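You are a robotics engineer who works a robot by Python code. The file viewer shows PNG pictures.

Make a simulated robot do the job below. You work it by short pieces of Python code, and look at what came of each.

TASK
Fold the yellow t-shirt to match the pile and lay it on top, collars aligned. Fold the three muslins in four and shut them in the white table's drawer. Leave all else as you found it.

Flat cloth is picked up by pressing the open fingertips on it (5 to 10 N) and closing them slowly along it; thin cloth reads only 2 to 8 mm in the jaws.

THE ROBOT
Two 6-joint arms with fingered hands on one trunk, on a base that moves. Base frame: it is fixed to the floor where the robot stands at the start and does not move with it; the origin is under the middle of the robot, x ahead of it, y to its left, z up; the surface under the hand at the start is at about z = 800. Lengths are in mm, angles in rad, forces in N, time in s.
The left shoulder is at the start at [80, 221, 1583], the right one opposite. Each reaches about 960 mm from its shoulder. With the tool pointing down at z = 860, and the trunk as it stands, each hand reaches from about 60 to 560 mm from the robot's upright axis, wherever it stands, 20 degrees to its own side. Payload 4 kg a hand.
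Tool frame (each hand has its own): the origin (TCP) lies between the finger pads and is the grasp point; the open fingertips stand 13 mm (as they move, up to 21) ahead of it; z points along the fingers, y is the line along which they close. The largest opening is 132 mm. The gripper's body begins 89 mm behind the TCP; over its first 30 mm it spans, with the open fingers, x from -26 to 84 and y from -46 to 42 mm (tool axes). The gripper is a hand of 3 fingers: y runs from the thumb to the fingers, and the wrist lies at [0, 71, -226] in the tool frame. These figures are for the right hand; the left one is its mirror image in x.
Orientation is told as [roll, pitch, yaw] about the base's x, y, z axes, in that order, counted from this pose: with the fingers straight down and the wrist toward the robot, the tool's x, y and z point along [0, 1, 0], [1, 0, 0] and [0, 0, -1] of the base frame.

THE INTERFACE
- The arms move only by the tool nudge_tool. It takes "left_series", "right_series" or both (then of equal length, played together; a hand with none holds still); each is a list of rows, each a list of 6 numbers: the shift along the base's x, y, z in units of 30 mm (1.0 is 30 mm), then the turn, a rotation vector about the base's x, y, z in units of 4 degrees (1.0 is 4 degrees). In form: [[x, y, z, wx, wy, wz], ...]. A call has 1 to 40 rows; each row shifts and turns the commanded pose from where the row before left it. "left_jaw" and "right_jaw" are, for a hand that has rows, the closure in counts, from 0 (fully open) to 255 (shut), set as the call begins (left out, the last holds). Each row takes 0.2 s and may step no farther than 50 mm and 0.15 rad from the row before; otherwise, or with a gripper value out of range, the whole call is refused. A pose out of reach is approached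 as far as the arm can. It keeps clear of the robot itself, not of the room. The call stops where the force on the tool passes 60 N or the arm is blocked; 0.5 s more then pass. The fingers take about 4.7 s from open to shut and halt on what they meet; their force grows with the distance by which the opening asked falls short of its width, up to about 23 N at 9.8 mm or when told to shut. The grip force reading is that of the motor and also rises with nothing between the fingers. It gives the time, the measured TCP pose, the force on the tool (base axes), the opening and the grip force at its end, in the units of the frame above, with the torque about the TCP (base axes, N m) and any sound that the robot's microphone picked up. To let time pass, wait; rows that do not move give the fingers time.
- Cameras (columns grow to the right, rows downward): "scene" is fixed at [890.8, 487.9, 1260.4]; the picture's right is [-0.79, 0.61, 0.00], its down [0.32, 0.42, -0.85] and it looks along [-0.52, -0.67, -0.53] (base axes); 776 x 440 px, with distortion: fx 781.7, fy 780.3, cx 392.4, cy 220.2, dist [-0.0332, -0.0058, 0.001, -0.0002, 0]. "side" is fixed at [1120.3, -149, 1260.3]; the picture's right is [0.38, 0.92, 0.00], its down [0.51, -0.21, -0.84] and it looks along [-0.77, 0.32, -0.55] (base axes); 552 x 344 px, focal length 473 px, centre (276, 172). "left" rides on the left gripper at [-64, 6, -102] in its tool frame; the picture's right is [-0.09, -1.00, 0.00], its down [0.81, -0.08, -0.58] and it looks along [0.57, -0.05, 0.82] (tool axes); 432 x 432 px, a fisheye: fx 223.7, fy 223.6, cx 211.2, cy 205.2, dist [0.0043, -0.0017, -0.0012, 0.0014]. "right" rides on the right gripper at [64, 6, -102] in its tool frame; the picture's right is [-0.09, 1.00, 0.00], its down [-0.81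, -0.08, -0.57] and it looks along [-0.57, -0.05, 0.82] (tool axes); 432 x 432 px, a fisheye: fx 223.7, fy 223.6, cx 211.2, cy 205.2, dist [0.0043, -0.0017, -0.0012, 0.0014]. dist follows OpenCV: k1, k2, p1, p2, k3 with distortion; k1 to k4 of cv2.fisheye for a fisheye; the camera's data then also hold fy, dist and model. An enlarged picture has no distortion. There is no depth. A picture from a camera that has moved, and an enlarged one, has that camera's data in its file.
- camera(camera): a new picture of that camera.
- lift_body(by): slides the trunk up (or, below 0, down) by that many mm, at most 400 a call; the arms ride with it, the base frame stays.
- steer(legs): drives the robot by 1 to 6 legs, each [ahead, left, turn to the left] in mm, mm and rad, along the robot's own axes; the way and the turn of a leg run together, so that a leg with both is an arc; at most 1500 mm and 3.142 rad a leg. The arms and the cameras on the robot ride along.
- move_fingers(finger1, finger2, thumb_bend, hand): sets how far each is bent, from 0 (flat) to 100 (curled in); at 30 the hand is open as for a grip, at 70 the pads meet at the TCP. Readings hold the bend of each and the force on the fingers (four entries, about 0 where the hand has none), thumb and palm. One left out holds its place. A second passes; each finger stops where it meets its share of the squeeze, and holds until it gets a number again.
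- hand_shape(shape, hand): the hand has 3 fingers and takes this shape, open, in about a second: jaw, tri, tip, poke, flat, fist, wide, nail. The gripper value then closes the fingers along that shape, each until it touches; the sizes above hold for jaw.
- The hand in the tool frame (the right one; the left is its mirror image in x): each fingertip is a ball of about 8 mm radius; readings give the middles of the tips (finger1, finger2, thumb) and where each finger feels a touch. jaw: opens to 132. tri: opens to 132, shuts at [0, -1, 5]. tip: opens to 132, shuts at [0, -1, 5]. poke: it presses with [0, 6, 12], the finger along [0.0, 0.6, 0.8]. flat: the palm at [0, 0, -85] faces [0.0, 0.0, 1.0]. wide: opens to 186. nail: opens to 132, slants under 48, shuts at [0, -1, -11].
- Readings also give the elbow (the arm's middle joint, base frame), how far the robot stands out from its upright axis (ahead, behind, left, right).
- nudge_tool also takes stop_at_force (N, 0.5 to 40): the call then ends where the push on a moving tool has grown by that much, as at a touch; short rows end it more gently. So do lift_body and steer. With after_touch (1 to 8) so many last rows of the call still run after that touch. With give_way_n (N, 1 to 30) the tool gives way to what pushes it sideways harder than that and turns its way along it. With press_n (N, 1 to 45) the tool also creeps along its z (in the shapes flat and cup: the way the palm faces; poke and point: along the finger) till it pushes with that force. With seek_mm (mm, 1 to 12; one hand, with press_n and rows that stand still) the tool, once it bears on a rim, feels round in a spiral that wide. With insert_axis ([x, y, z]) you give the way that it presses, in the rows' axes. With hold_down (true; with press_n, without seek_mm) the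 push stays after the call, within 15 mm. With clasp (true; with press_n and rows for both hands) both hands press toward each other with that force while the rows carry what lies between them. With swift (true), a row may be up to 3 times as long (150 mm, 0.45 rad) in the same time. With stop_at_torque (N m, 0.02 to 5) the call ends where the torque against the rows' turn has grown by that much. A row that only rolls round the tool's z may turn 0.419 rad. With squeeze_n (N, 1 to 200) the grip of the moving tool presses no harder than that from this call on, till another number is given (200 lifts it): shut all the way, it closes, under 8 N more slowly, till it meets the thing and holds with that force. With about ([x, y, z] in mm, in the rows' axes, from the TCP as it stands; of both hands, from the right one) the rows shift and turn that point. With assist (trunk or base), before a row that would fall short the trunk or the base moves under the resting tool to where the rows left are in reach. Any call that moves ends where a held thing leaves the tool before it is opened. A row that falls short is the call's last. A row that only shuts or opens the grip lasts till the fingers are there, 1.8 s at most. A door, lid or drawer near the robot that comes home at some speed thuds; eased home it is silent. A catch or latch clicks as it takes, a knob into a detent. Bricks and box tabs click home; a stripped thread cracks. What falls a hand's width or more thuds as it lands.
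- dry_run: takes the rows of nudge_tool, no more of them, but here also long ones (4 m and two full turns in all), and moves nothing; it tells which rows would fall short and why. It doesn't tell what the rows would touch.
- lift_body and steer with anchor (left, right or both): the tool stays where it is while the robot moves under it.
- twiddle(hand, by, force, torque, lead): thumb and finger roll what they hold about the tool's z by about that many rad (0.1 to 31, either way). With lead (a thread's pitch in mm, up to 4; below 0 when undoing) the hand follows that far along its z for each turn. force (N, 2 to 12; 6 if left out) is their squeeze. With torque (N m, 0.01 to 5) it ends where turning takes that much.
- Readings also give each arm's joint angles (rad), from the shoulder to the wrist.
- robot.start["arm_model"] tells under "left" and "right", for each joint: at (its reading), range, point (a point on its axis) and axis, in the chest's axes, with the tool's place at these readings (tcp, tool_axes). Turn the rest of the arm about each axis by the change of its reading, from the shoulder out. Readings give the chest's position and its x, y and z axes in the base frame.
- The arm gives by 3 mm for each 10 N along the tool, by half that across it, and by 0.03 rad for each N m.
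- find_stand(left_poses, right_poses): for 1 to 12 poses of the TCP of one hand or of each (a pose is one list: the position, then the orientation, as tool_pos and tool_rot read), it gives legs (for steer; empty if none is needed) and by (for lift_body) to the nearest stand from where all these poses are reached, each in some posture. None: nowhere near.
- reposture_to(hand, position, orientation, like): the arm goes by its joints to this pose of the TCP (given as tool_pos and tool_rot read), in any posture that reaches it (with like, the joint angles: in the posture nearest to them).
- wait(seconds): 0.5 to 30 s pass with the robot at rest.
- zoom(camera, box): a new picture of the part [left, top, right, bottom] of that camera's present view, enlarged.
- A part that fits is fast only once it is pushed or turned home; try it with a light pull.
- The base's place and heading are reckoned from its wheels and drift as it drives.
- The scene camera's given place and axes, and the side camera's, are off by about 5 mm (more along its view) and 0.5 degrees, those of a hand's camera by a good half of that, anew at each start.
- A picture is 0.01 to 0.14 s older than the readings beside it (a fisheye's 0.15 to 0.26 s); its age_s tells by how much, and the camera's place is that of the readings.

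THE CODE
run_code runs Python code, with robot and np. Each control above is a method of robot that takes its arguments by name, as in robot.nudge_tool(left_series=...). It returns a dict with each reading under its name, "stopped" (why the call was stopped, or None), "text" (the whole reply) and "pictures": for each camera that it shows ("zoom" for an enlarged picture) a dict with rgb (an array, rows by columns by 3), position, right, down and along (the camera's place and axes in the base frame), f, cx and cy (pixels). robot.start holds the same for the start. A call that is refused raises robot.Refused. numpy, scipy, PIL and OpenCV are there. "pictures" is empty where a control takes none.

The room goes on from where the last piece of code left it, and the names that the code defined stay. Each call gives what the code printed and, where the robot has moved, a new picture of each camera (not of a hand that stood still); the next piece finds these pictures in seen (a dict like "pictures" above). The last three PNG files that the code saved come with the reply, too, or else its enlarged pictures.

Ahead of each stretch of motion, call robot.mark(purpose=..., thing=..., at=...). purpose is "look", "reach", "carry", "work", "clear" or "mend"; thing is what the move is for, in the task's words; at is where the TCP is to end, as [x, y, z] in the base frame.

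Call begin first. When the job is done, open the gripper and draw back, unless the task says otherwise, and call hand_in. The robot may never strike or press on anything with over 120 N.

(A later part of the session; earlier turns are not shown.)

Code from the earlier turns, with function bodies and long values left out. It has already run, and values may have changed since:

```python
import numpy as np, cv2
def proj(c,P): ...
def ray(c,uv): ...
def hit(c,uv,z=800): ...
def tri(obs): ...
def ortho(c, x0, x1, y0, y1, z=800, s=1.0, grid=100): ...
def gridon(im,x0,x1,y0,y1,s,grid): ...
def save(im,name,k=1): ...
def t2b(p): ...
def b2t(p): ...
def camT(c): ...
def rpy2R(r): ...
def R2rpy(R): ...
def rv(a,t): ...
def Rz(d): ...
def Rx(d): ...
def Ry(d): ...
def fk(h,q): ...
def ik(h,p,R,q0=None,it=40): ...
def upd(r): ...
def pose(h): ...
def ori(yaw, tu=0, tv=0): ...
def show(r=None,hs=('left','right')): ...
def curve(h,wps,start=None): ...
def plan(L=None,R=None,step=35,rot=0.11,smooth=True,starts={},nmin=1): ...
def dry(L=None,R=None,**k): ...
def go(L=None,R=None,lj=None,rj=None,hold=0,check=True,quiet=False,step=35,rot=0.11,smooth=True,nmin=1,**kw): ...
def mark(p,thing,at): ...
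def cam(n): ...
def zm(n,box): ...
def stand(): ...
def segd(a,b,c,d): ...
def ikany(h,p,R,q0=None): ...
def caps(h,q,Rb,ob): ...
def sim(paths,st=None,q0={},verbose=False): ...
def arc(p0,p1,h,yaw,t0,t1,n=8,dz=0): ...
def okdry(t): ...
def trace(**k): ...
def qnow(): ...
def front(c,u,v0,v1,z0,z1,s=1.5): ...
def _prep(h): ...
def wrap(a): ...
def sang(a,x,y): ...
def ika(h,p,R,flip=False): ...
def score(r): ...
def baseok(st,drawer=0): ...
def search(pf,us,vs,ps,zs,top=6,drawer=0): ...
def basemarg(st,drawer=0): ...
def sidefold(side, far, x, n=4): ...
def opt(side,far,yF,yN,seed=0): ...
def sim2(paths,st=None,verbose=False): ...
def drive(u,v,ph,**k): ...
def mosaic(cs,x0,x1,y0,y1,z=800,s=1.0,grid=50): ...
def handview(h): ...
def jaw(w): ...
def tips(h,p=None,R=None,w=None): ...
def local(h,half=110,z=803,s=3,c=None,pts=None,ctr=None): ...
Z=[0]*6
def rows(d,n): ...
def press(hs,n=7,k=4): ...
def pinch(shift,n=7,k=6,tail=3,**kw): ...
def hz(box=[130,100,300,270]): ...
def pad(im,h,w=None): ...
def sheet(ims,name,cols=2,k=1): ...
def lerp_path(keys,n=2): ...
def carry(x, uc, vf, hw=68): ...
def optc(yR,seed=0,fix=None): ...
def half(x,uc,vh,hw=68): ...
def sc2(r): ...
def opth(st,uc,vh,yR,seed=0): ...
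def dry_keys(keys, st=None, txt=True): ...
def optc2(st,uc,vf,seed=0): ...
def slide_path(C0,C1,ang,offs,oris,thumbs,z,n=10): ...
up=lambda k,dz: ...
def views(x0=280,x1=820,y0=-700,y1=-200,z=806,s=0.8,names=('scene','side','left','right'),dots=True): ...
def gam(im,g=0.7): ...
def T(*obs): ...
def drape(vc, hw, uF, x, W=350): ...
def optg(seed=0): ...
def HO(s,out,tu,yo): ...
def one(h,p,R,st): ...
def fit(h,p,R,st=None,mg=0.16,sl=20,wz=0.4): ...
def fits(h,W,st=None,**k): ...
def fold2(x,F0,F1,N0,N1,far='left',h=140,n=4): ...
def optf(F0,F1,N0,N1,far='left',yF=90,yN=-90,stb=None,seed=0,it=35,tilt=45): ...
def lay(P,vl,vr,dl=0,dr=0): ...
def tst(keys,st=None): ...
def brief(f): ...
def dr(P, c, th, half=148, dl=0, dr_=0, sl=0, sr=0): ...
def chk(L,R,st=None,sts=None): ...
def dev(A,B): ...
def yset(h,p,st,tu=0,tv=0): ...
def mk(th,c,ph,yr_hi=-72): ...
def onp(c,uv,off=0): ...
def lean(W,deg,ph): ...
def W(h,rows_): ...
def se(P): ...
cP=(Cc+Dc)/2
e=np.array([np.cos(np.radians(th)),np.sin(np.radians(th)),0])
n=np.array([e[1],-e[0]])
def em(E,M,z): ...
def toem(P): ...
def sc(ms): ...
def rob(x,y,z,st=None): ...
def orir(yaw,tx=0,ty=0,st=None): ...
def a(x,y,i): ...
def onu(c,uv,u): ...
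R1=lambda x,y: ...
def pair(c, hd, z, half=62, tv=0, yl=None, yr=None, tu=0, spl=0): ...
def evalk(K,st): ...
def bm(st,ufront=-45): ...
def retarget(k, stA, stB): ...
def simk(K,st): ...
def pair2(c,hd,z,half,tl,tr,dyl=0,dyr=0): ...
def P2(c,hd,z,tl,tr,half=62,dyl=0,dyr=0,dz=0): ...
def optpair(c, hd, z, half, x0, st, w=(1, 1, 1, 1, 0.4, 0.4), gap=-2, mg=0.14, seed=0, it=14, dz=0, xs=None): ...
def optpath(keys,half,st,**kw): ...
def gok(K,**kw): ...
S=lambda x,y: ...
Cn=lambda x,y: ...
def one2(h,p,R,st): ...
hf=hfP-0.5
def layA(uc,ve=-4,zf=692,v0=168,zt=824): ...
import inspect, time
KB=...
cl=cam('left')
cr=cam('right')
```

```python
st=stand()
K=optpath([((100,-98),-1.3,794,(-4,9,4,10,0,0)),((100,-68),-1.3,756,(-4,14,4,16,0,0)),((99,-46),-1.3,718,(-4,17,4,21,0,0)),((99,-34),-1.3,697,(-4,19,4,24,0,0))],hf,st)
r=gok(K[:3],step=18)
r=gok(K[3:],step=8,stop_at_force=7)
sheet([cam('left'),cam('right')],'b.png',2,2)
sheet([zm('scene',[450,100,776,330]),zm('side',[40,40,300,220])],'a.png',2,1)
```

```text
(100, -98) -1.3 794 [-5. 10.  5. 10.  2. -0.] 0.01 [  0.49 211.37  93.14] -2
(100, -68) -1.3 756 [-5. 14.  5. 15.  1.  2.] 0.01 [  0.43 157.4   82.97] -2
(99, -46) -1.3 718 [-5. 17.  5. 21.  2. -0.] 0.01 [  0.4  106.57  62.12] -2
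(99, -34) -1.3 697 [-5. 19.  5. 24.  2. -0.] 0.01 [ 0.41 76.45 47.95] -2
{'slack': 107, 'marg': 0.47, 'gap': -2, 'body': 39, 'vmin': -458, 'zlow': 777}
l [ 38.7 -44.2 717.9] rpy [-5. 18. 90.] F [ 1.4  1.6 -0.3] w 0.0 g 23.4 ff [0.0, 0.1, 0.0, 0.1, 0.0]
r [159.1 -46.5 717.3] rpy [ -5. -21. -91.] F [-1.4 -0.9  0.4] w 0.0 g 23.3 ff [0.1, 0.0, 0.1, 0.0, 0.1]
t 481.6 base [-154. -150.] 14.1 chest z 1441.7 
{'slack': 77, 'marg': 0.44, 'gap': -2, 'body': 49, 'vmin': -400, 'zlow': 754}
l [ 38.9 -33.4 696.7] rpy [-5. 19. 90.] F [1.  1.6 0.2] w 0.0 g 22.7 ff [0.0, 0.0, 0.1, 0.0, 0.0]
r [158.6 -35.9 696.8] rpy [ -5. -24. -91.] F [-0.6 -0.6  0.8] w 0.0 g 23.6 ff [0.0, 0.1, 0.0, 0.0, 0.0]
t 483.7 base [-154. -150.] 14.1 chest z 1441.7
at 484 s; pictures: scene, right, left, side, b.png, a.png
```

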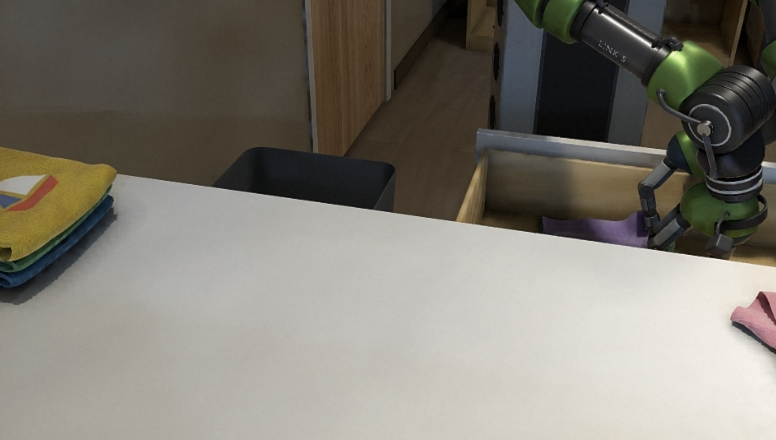

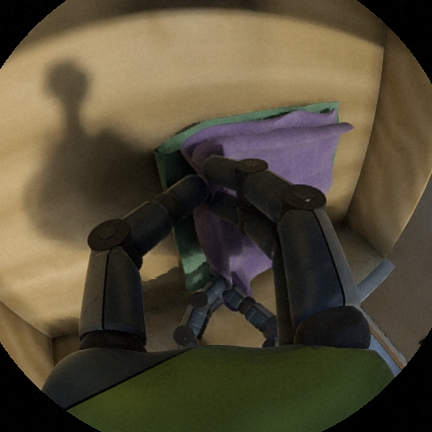

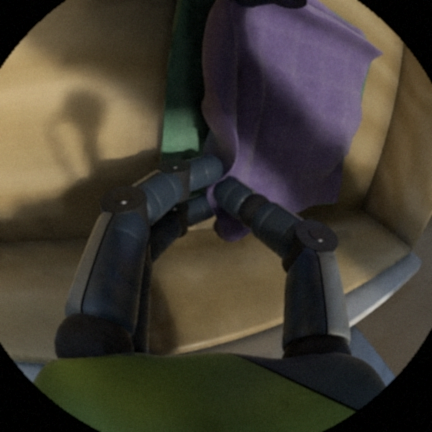

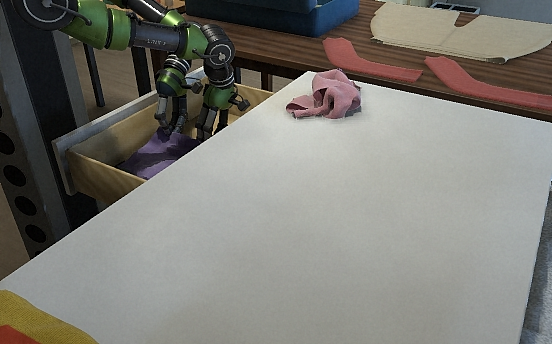

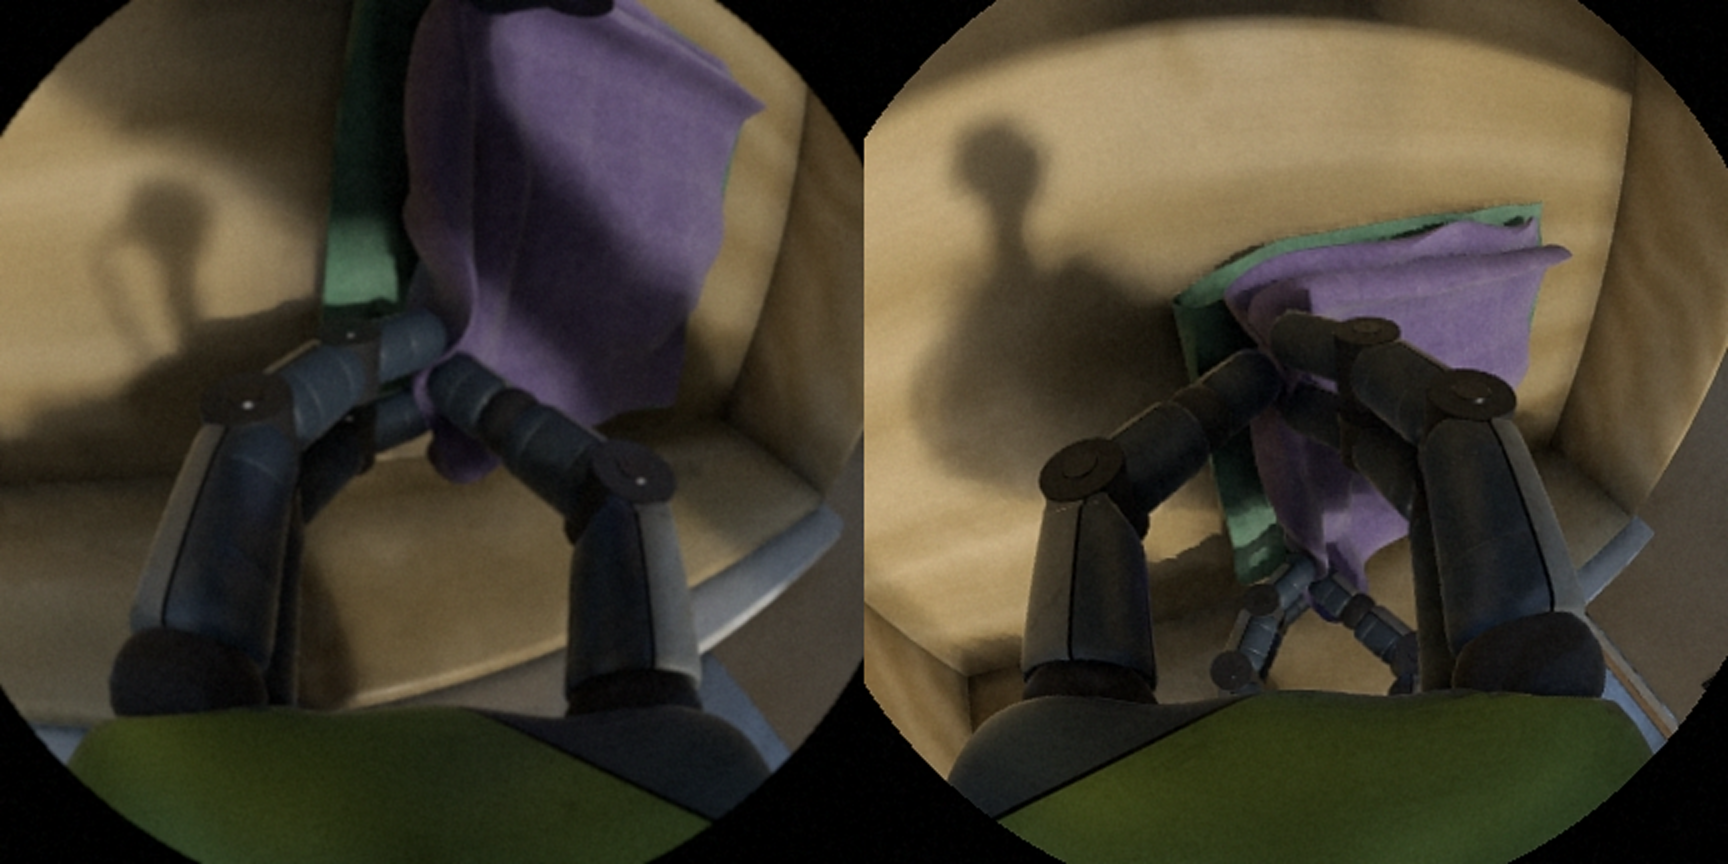

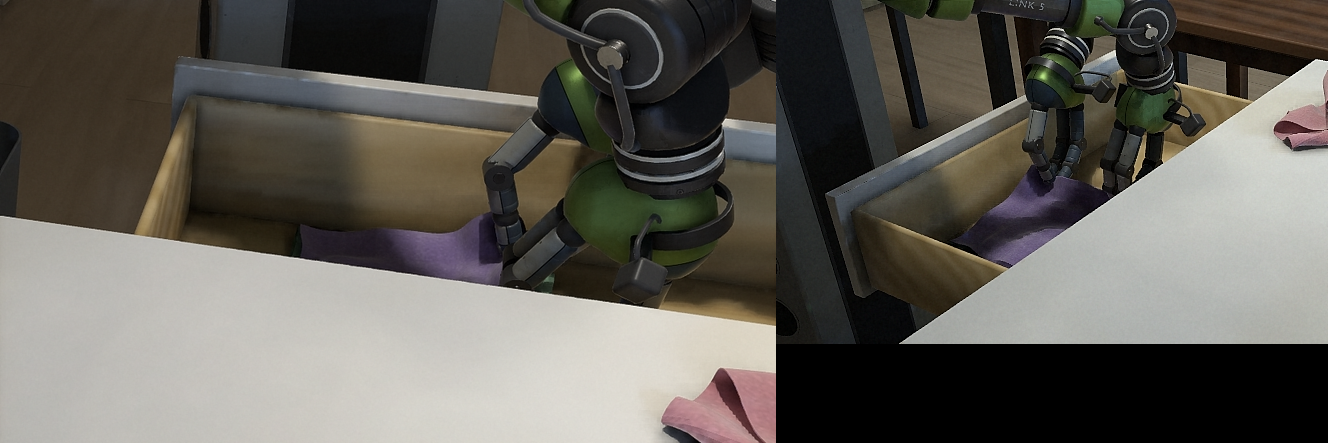

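```python
st=stand()
K=optpath([((99,-12),-1.3,703,(-5,19,5,24,0,0)),((99,0),-1.3,742,(-5,17,5,21,0,0)),((100,-10),-1.3,815,(-5,10,5,12,0,0)),((112,-50),-1.3,890,(-5,3,5,3,0,0))],hf,st)
mark('clear','purple muslin',[112,-50,890])
r=upd(robot.nudge_tool(left_series=[Z]*4,right_series=[Z]*4,left_jaw=jaw(22),right_jaw=jaw(22))); show(r)
r=gok(K,step=20)
sheet([cam('left'),cam('right')],'b.png',2,2)
sheet([zm('scene',[450,100,776,330]),zm('side',[40,40,300,220])],'a.png',2,1)
```

```text
(99, -12) -1.3 703 [-5. 19.  5. 23.  1. -0.] 0.0 [ 0.42 69.62 30.74] -2
(99, 0) -1.3 742 [-6. 17.  6. 21.  1.  1.] 0.01 [ 0.42 96.95 23.93] 0
(100, -10) -1.3 815 [-5. 10.  5. 12.  0.  0.] 0 [  0.42 179.8   54.82] -2
(112, -50) -1.3 890 [-5.  3.  5.  3.  0.  0.] 0 [  0.3  266.7   91.24] -2
l [ 38.8 -33.5 696.7] rpy [-5. 19. 90.] F [0.3 1.6 0.4] w 23.1 g 0.1 ff [0.0, 0.0, 0.0, 0.1, 0.0]
r [158.7 -36.  696.8] rpy [ -5. -24. -91.] F [-0.  -0.5  0.6] w 24.2 g 0.0 ff [0.0, 0.0, 0.0, 0.1, 0.0]
t 485.3 base [-154. -150.] 14.1 chest z 1441.7 
{'slack': 70, 'marg': 0.3, 'gap': -3, 'body': 32, 'vmin': -417, 'zlow': 754}
l [ 51.2 -48.7 890.2] rpy [-5.  3. 88.] F [ 0.   1.2 -0.2] w 23.1 g 0.0 ff [0.0, 0.0, 0.0, 0.1, 0.0]
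r [172.4 -51.3 890.7] rpy [ -5.  -3. -91.] F [-0.2 -0.4 -0.8] w 23.9 g 0.0 ff [0.0, 0.0, 0.1, 0.0, 0.1]
t 488.2 base [-154. -150.] 14.1 chest z 1441.7
at 488 s; pictures: scene, right, left, side, b.png, a.png
```

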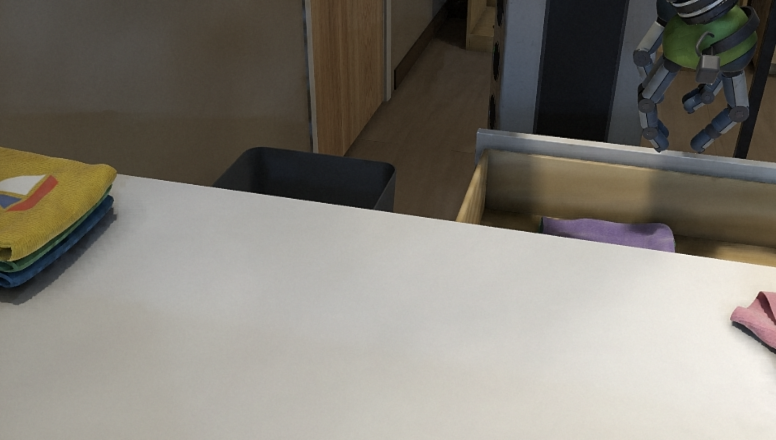

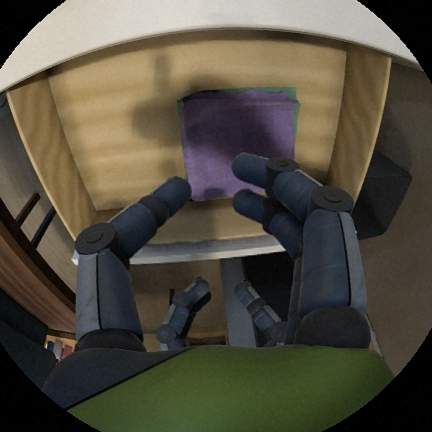

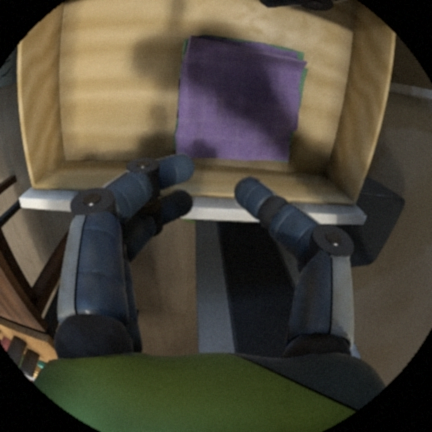

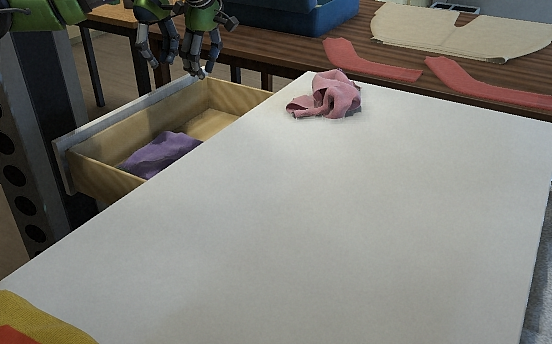

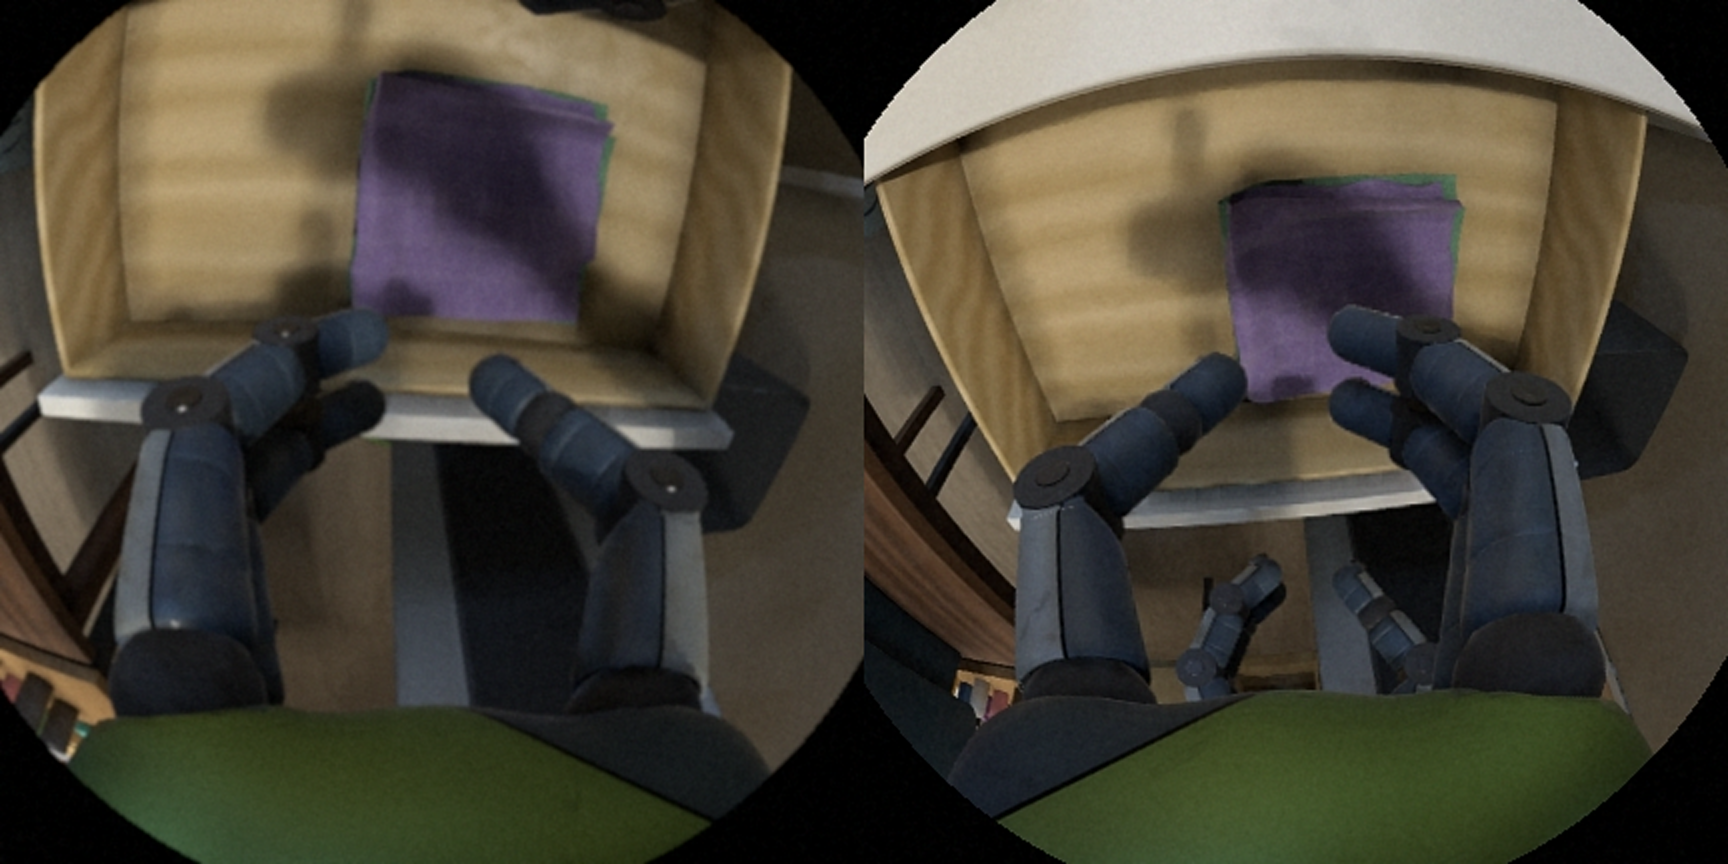

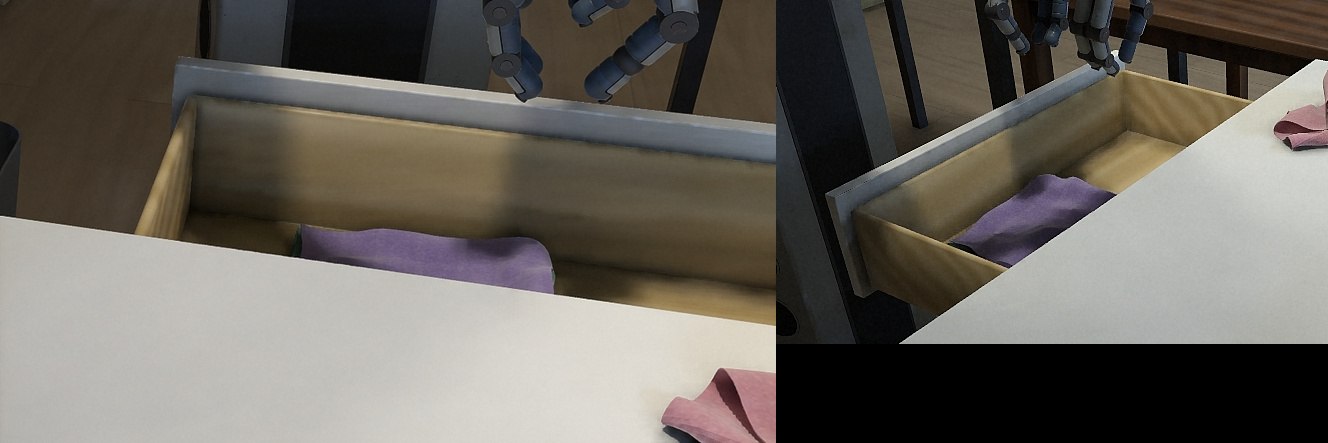

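```python
zs=zm('side',[275,60,375,130]); save(gam(zs['rgb']),'a.png',2)
zc=zm('scene',[690,270,776,370]); save(gam(zc['rgb']),'b.png',1.2)
print(zs['rgb'].shape, zc['rgb'].shape)
```

```text
(344, 552, 3) (443, 776, 3)
at 488 s; pictures: a.png, b.png
```

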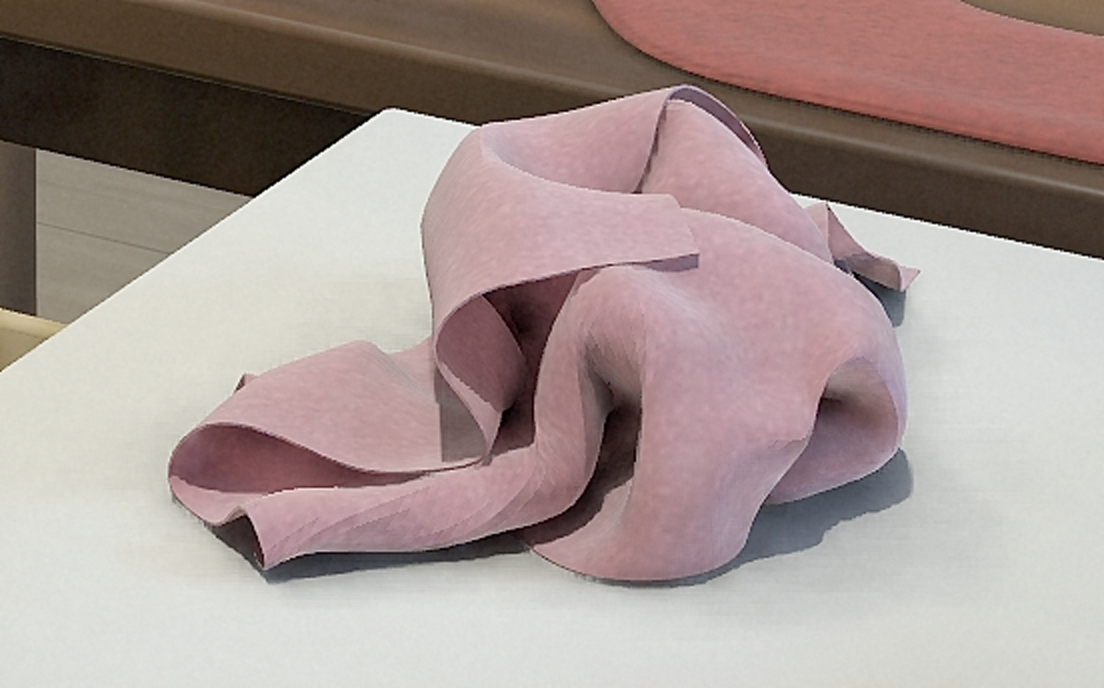

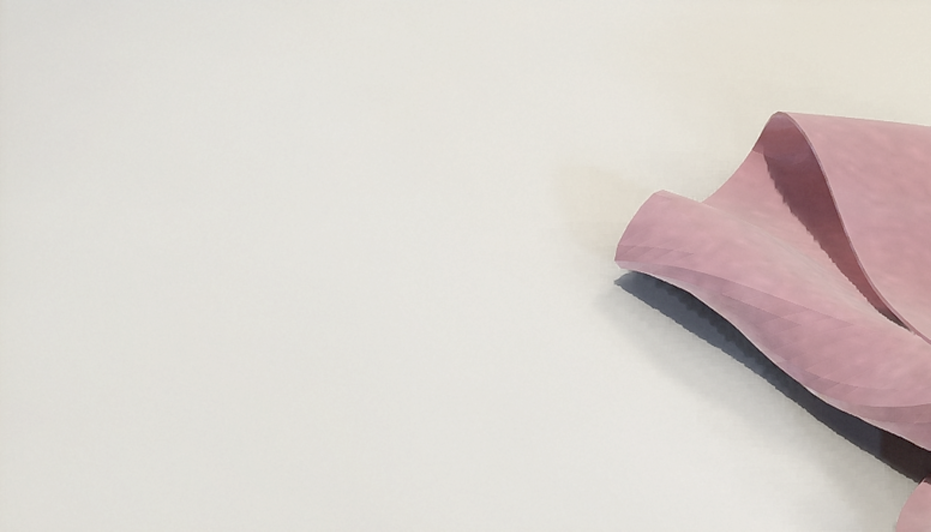

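```python
print('cP',cP,'e',e,'n',n)
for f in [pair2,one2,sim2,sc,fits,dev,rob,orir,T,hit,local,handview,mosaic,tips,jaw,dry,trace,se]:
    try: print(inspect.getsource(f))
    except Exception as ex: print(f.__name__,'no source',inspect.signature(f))
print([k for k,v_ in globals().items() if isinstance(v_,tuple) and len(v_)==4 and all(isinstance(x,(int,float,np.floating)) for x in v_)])
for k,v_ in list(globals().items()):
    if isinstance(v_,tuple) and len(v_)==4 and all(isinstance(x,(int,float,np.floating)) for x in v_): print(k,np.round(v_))
print('C2',np.round(T((zs,(268/2,567/2)),(zc,(616/1.2,262/1.2)))[0] if isinstance(T((zs,(268/2,567/2)),(zc,(616/1.2,262/1.2))),tuple) else T((zs,(268/2,567/2)),(zc,(616/1.2,262/1.2)))))
```

```text
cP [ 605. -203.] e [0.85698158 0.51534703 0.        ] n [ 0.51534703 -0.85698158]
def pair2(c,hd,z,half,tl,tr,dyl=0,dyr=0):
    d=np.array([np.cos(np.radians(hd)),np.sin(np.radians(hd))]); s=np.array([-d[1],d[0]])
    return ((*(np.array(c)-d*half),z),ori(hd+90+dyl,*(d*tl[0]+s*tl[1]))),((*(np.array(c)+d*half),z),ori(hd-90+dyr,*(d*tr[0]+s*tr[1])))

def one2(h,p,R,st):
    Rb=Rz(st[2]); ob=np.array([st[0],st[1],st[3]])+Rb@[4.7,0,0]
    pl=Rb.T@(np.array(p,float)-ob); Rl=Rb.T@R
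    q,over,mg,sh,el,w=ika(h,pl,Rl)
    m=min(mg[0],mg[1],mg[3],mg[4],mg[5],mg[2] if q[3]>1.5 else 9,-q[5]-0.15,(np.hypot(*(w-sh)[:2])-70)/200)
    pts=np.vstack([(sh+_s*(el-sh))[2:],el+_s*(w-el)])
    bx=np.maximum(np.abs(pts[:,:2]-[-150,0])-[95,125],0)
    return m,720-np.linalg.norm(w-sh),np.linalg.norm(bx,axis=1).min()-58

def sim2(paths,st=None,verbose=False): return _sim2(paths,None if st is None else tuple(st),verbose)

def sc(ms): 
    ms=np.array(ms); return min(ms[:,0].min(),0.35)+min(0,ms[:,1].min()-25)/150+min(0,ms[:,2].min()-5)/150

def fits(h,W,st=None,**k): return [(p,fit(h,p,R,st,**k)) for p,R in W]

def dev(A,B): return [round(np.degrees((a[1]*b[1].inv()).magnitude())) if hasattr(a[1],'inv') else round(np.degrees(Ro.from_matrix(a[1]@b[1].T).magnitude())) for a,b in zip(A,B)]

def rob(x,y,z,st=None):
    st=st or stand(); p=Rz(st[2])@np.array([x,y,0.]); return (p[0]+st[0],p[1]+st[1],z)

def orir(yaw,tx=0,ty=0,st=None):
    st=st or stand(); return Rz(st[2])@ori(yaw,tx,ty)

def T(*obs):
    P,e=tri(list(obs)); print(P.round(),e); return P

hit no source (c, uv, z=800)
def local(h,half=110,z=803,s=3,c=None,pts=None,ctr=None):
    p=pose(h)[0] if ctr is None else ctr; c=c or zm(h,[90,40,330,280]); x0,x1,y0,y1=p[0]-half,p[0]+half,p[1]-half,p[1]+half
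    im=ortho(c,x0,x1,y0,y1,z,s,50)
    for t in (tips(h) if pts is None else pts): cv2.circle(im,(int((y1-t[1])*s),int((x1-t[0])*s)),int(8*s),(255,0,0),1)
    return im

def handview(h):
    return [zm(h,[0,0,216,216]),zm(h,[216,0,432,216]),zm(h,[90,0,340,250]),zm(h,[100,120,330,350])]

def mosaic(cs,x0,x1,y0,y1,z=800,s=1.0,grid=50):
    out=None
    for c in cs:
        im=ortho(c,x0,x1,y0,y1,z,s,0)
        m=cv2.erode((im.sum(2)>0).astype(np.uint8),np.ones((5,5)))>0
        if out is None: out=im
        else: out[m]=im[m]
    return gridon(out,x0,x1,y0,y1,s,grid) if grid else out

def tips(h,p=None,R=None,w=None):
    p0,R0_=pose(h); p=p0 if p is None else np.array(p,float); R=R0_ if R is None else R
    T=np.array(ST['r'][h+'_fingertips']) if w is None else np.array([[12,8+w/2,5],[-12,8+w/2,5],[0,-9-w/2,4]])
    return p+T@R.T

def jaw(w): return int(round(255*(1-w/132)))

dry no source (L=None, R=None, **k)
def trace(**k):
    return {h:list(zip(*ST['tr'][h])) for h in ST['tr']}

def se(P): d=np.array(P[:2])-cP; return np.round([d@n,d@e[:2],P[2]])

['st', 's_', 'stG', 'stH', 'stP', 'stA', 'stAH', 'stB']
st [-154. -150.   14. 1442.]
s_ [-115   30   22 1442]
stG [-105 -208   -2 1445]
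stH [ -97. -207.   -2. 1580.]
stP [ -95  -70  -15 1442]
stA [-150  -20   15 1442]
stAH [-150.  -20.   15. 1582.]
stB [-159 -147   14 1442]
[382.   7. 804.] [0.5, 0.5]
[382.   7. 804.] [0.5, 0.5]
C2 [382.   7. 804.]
at 488 s; pictures: none, as the robot has not moved
```

```python
for stt in [(-97,-110,3,1442),(-97,-80,3,1442),(-97,-80,8,1442),(-97,-50,0,1442)]:
    print(stt,bm(stt))
    for nm,h,p,R in [('C2','right',(352,12,818),ori(-15)),('C2 t','right',(352,12,818),ori(-15,8,8)),('C1 L','left',(415,105,855),ori(95,0,34)),('C1 R','right',(415,105,855),ori(-90,0,34)),('C4 L','left',(420,215,818),ori(45,5,0)),
                     ('Lview','left',(385,150,960),ori(60,5,0)),('Rview','right',(350,-20,930),ori(-15,5,8))]:
        print('  ',nm,np.round(one2(h,p,R,stt),2))
    print(simk([(((385,150,960),ori(60,5,0)),((350,-20,930),ori(-15,5,8)))],stt))
```

```text
(-97, -110, 3, 1442) (177, 72)
   C2 [1.3000e-01 5.4600e+01 1.4457e+02]
   C2 t [1.3000e-01 1.3040e+01 1.6126e+02]
   C1 L [  0.18  75.54 157.35]
   C1 R [  0.59 -25.6  159.9 ]
   C4 L [-1.0000e-01  4.6020e+01  1.8213e+02]
   Lview [ -0.37 175.2  156.97]
   Rview [ -0.26 100.05 147.26]
{'slack': 100, 'marg': -0.37, 'gap': 31, 'body': 72, 'vmin': -381, 'zlow': 995}
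(-97, -80, 3, 1442) (159, 71)
   C2 [7.0000e-02 6.8500e+01 1.4192e+02]
   C2 t [4.0000e-02 2.7440e+01 1.5647e+02]
   C1 L [  0.23  83.02 152.13]
   C1 R [  0.62  -5.87 161.93]
   C4 L [-9.0000e-02  5.2070e+01  1.7741e+02]
   Lview [ -0.33 179.7  153.92]
   Rview [ -0.31 114.95 145.5 ]
{'slack': 115, 'marg': -0.33, 'gap': 31, 'body': 72, 'vmin': -351, 'zlow': 995}
(-97, -80, 8, 1442) (163, 68)
   C2 [5.000e-02 8.438e+01 1.399e+02]
   C2 t [ -0.    43.6  153.85]
   C1 L [  0.26  70.34 157.61]
   C1 R [  0.6   10.43 160.23]
   C4 L [-5.0000e-02  3.7430e+01  1.8294e+02]
   Lview [ -0.31 162.98 157.49]
   Rview [ -0.33 132.62 144.32]
{'slack': 133, 'marg': -0.33, 'gap': 31, 'body': 73, 'vmin': -343, 'zlow': 995}
(-97, -50, 0, 1442) (140, 72)
   C2 [4.0000e-02 7.1780e+01 1.4077e+02]
   C2 t [1.0000e-02 3.1160e+01 1.5451e+02]
   C1 L [  0.27  96.47 144.35]
   C1 R [  0.66   3.5  157.22]
   C4 L [-1.1000e-01  6.5340e+01  1.7023e+02]
   Lview [ -0.31 192.42 149.08]
   Rview [ -0.34 118.12 144.57]
{'slack': 118, 'marg': -0.34, 'gap': 31, 'body': 71, 'vmin': -326, 'zlow': 995}
at 488 s; pictures: none, as the robot has not moved
```

```python
np.set_printoptions(suppress=True,linewidth=200)
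for cz in (1442,1480,1520):
    stt=(-92,-70,5,cz)
    print(stt,bm(stt))
    for nm,h,p in [('C2','right',(352,12,818)),('C2 up','right',(345,-10,920)),('C1','left',(415,105,855)),('Lv','left',(385,150,950)),('C4','left',(420,215,818))]:
        s=1 if h=='left' else -1
        print('  ',nm.ljust(6),[ (y*s,)+tuple(np.round(one2(h,p,ori(y*s),stt)[:2],2).tolist()) for y in (15,30,45,60,75,90,110)])
```

```text
(-92, -70, 5, 1442) (150, 64)
   C2     [(-15, 0.05, 82.49), (-30, 0.16, 94.31), (-45, 0.3, 107.55), (-60, 0.45, 121.37), (-75, 0.61, 134.83), (-90, 0.77, 146.97), (-110, 0.57, 159.47)]
   C2 up  [(-15, -0.24, 156.04), (-30, -0.1, 168.67), (-45, 0.04, 182.99), (-60, 0.2, 198.14), (-75, 0.35, 213.1), (-90, 0.5, 226.78), (-110, 0.48, 241.21)]
   C1     [(15, -0.25, 89.84), (30, -0.18, 96.29), (45, -0.08, 105.62), (60, 0.03, 117.32), (75, 0.17, 130.7), (90, 0.32, 144.94), (110, 0.53, 163.63)]
   Lv     [(15, -0.57, 166.49), (30, -0.49, 172.05), (45, -0.39, 180.85), (60, -0.26, 192.42), (75, -0.11, 206.15), (90, 0.04, 221.23), (110, 0.24, 241.77)]
   C4     [(15, -0.15, 60.38), (30, -0.12, 63.73), (45, -0.06, 70.19), (60, 0.03, 79.43), (75, 0.14, 90.91), (90, 0.27, 103.95), (110, 0.47, 122.33)]
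(-92, -70, 5, 1480) (150, 64)
   C2     [(-15, 0.16, 58.06), (-30, 0.26, 69.43), (-45, 0.39, 82.16), (-60, 0.54, 95.42), (-75, 0.7, 108.31), (-90, 0.86, 119.9), (-110, 0.63, 131.83)]
   C2 up  [(-15, -0.15, 135.15), (-30, -0.02, 147.32), (-45, 0.12, 161.1), (-60, 0.28, 175.63), (-75, 0.43, 189.95), (-90, 0.59, 203.03), (-110, 0.52, 216.78)]
   C1     [(15, -0.13, 67.28), (30, -0.07, 73.5), (45, 0.02, 82.5), (60, 0.13, 93.76), (75, 0.26, 106.63), (90, 0.41, 120.3), (110, 0.62, 138.19)]
   Lv     [(15, -0.47, 147.2), (30, -0.4, 152.57), (45, -0.3, 161.06), (60, -0.18, 172.22), (75, -0.04, 185.43), (90, 0.12, 199.91), (110, 0.33, 219.58)]
   C4     [(15, -0.01, 36.73), (30, 0.01, 39.96), (45, 0.06, 46.2), (60, 0.14, 55.1), (75, 0.24, 66.15), (90, 0.37, 78.69), (110, 0.57, 96.33)]
(-92, -70, 5, 1520) (150, 64)
   C2     [(-15, 0.29, 31.01), (-30, 0.38, 41.93), (-45, 0.5, 54.13), (-60, 0.64, 66.82), (-75, 0.8, 79.14), (-90, 0.89, 90.19), (-110, 0.68, 101.55)]
   C2 up  [(-15, -0.05, 111.37), (-30, 0.07, 123.05), (-45, 0.21, 136.26), (-60, 0.36, 150.16), (-75, 0.53, 163.83), (-90, 0.69, 176.27), (-110, 0.58, 189.33)]
   C1     [(15, 0.01, 42.04), (30, 0.06, 48.02), (45, 0.13, 56.68), (60, 0.24, 67.5), (75, 0.36, 79.84), (90, 0.5, 92.92), (110, 0.72, 110.01)]
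   Lv     [(15, -0.36, 124.95), (30, -0.3, 130.12), (45, -0.2, 138.28), (60, -0.09, 148.99), (75, 0.05, 161.65), (90, 0.2, 175.5), (110, 0.41, 194.25)]
   C4     [(15, 0.18, 10.49), (30, 0.19, 13.6), (45, 0.22, 19.61), (60, 0.28, 28.16), (75, 0.37, 38.78), (90, 0.48, 50.8), (110, 0.67, 67.69)]
at 488 s; pictures: none, as the robot has not moved
```

```python
mark('reach','pink muslin',[352,12,818])
r=upd(robot.lift_body(by=58))
r=drive(-92,-70,5)
st=stand()
L=[((220,90,950),ori(95)),((375,150,945),ori(100))]
R=[((300,-25,935),ori(-80)),((345,-15,912),ori(-55))]
plan(L,R); print(sim2(trace()))
r=go(L,R,lj=jaw(28),rj=jaw(34))
sheet([gam(zm('left',[70,20,350,300])['rgb']),gam(zm('right',[70,20,350,300])['rgb'])],'b.png',2,2)
```

```text
l [130.   -0.  947.7] rpy [-5.  3. 79.] F [0.9 1.  0.1] w 23.1 g 0.0 ff [0.0, 0.1, 0.0, 0.0, 0.0]
r [249.2 -21.2 948. ] rpy [  -5.   -3. -100.] F [-0.4  0.1 -0.7] w 23.9 g 0.0 ff [0.1, 0.0, 0.0, 0.0, 0.0]
t 491.1 base [-91. -65.] 4.8 chest z 1499.6 
{'slack': 157, 'marg': 0.25, 'gap': -2, 'body': 46, 'vmin': -345, 'zlow': 979}
l [373.4 148.1 945.5] rpy [  0.   0. 100.] F [0.3 0.5 0.1] w 28.3 g 0.1 ff [0.0, 0.0, 0.0, 0.0, 0.0]
r [342.7 -16.6 913.1] rpy [  0.   0. -55.] F [-1.1 -0.4 -0.7] w 34.3 g 0.0 ff [0.0, 0.1, 0.0, 0.0, 0.1]
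t 493.5 base [-92. -65.] 4.8 chest z 1499.6
at 493 s; pictures: scene, right, left, side, b.png
```

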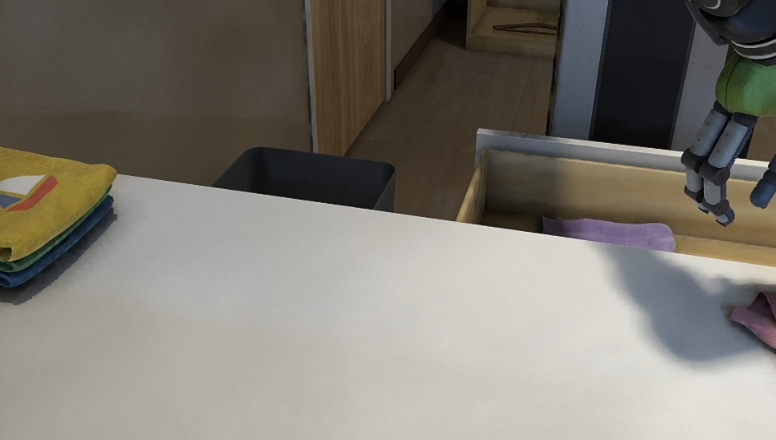

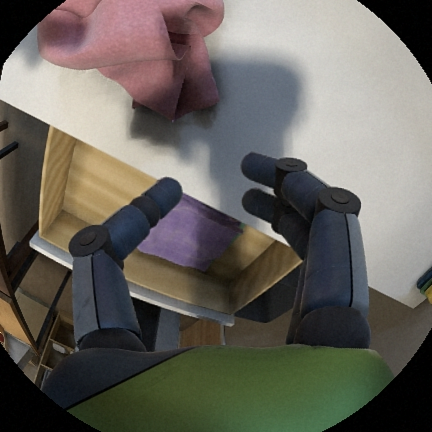

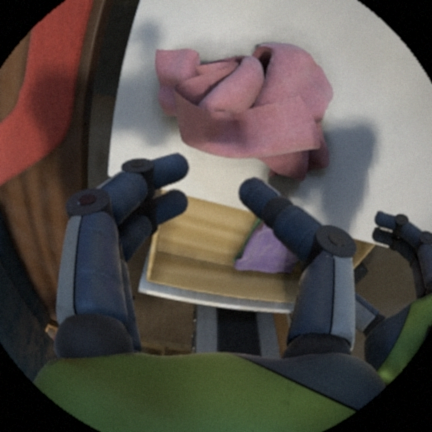

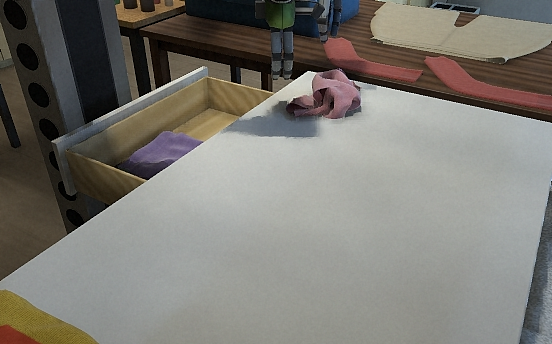

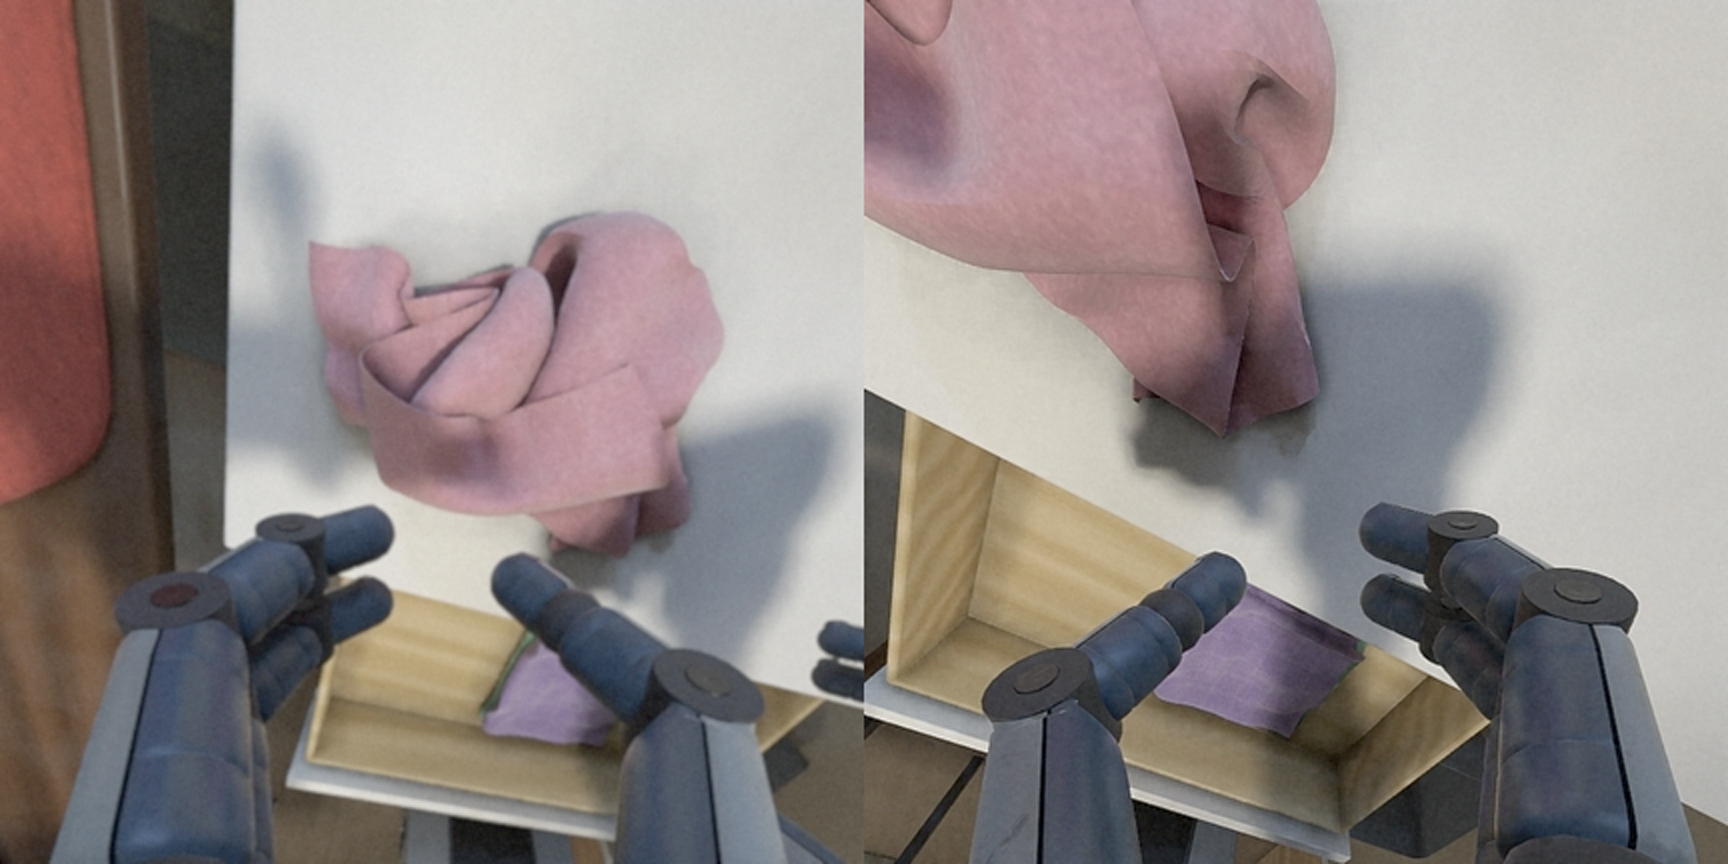

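```python
zl=zm('left',[140,25,345,190]); zr=zm('right',[90,0,260,140]); zr2=zm('right',[130,50,240,140])
save(gam(zl['rgb']),'a.png',3)
sheet([gam(zr['rgb']),gam(zr2['rgb'])],'b.png',2,2)
zs=zm('side',[275,60,375,130]); save(gam(zs['rgb']),'c.png',2)
```

```text
at 493 s; pictures: a.png, b.png, c.png
```

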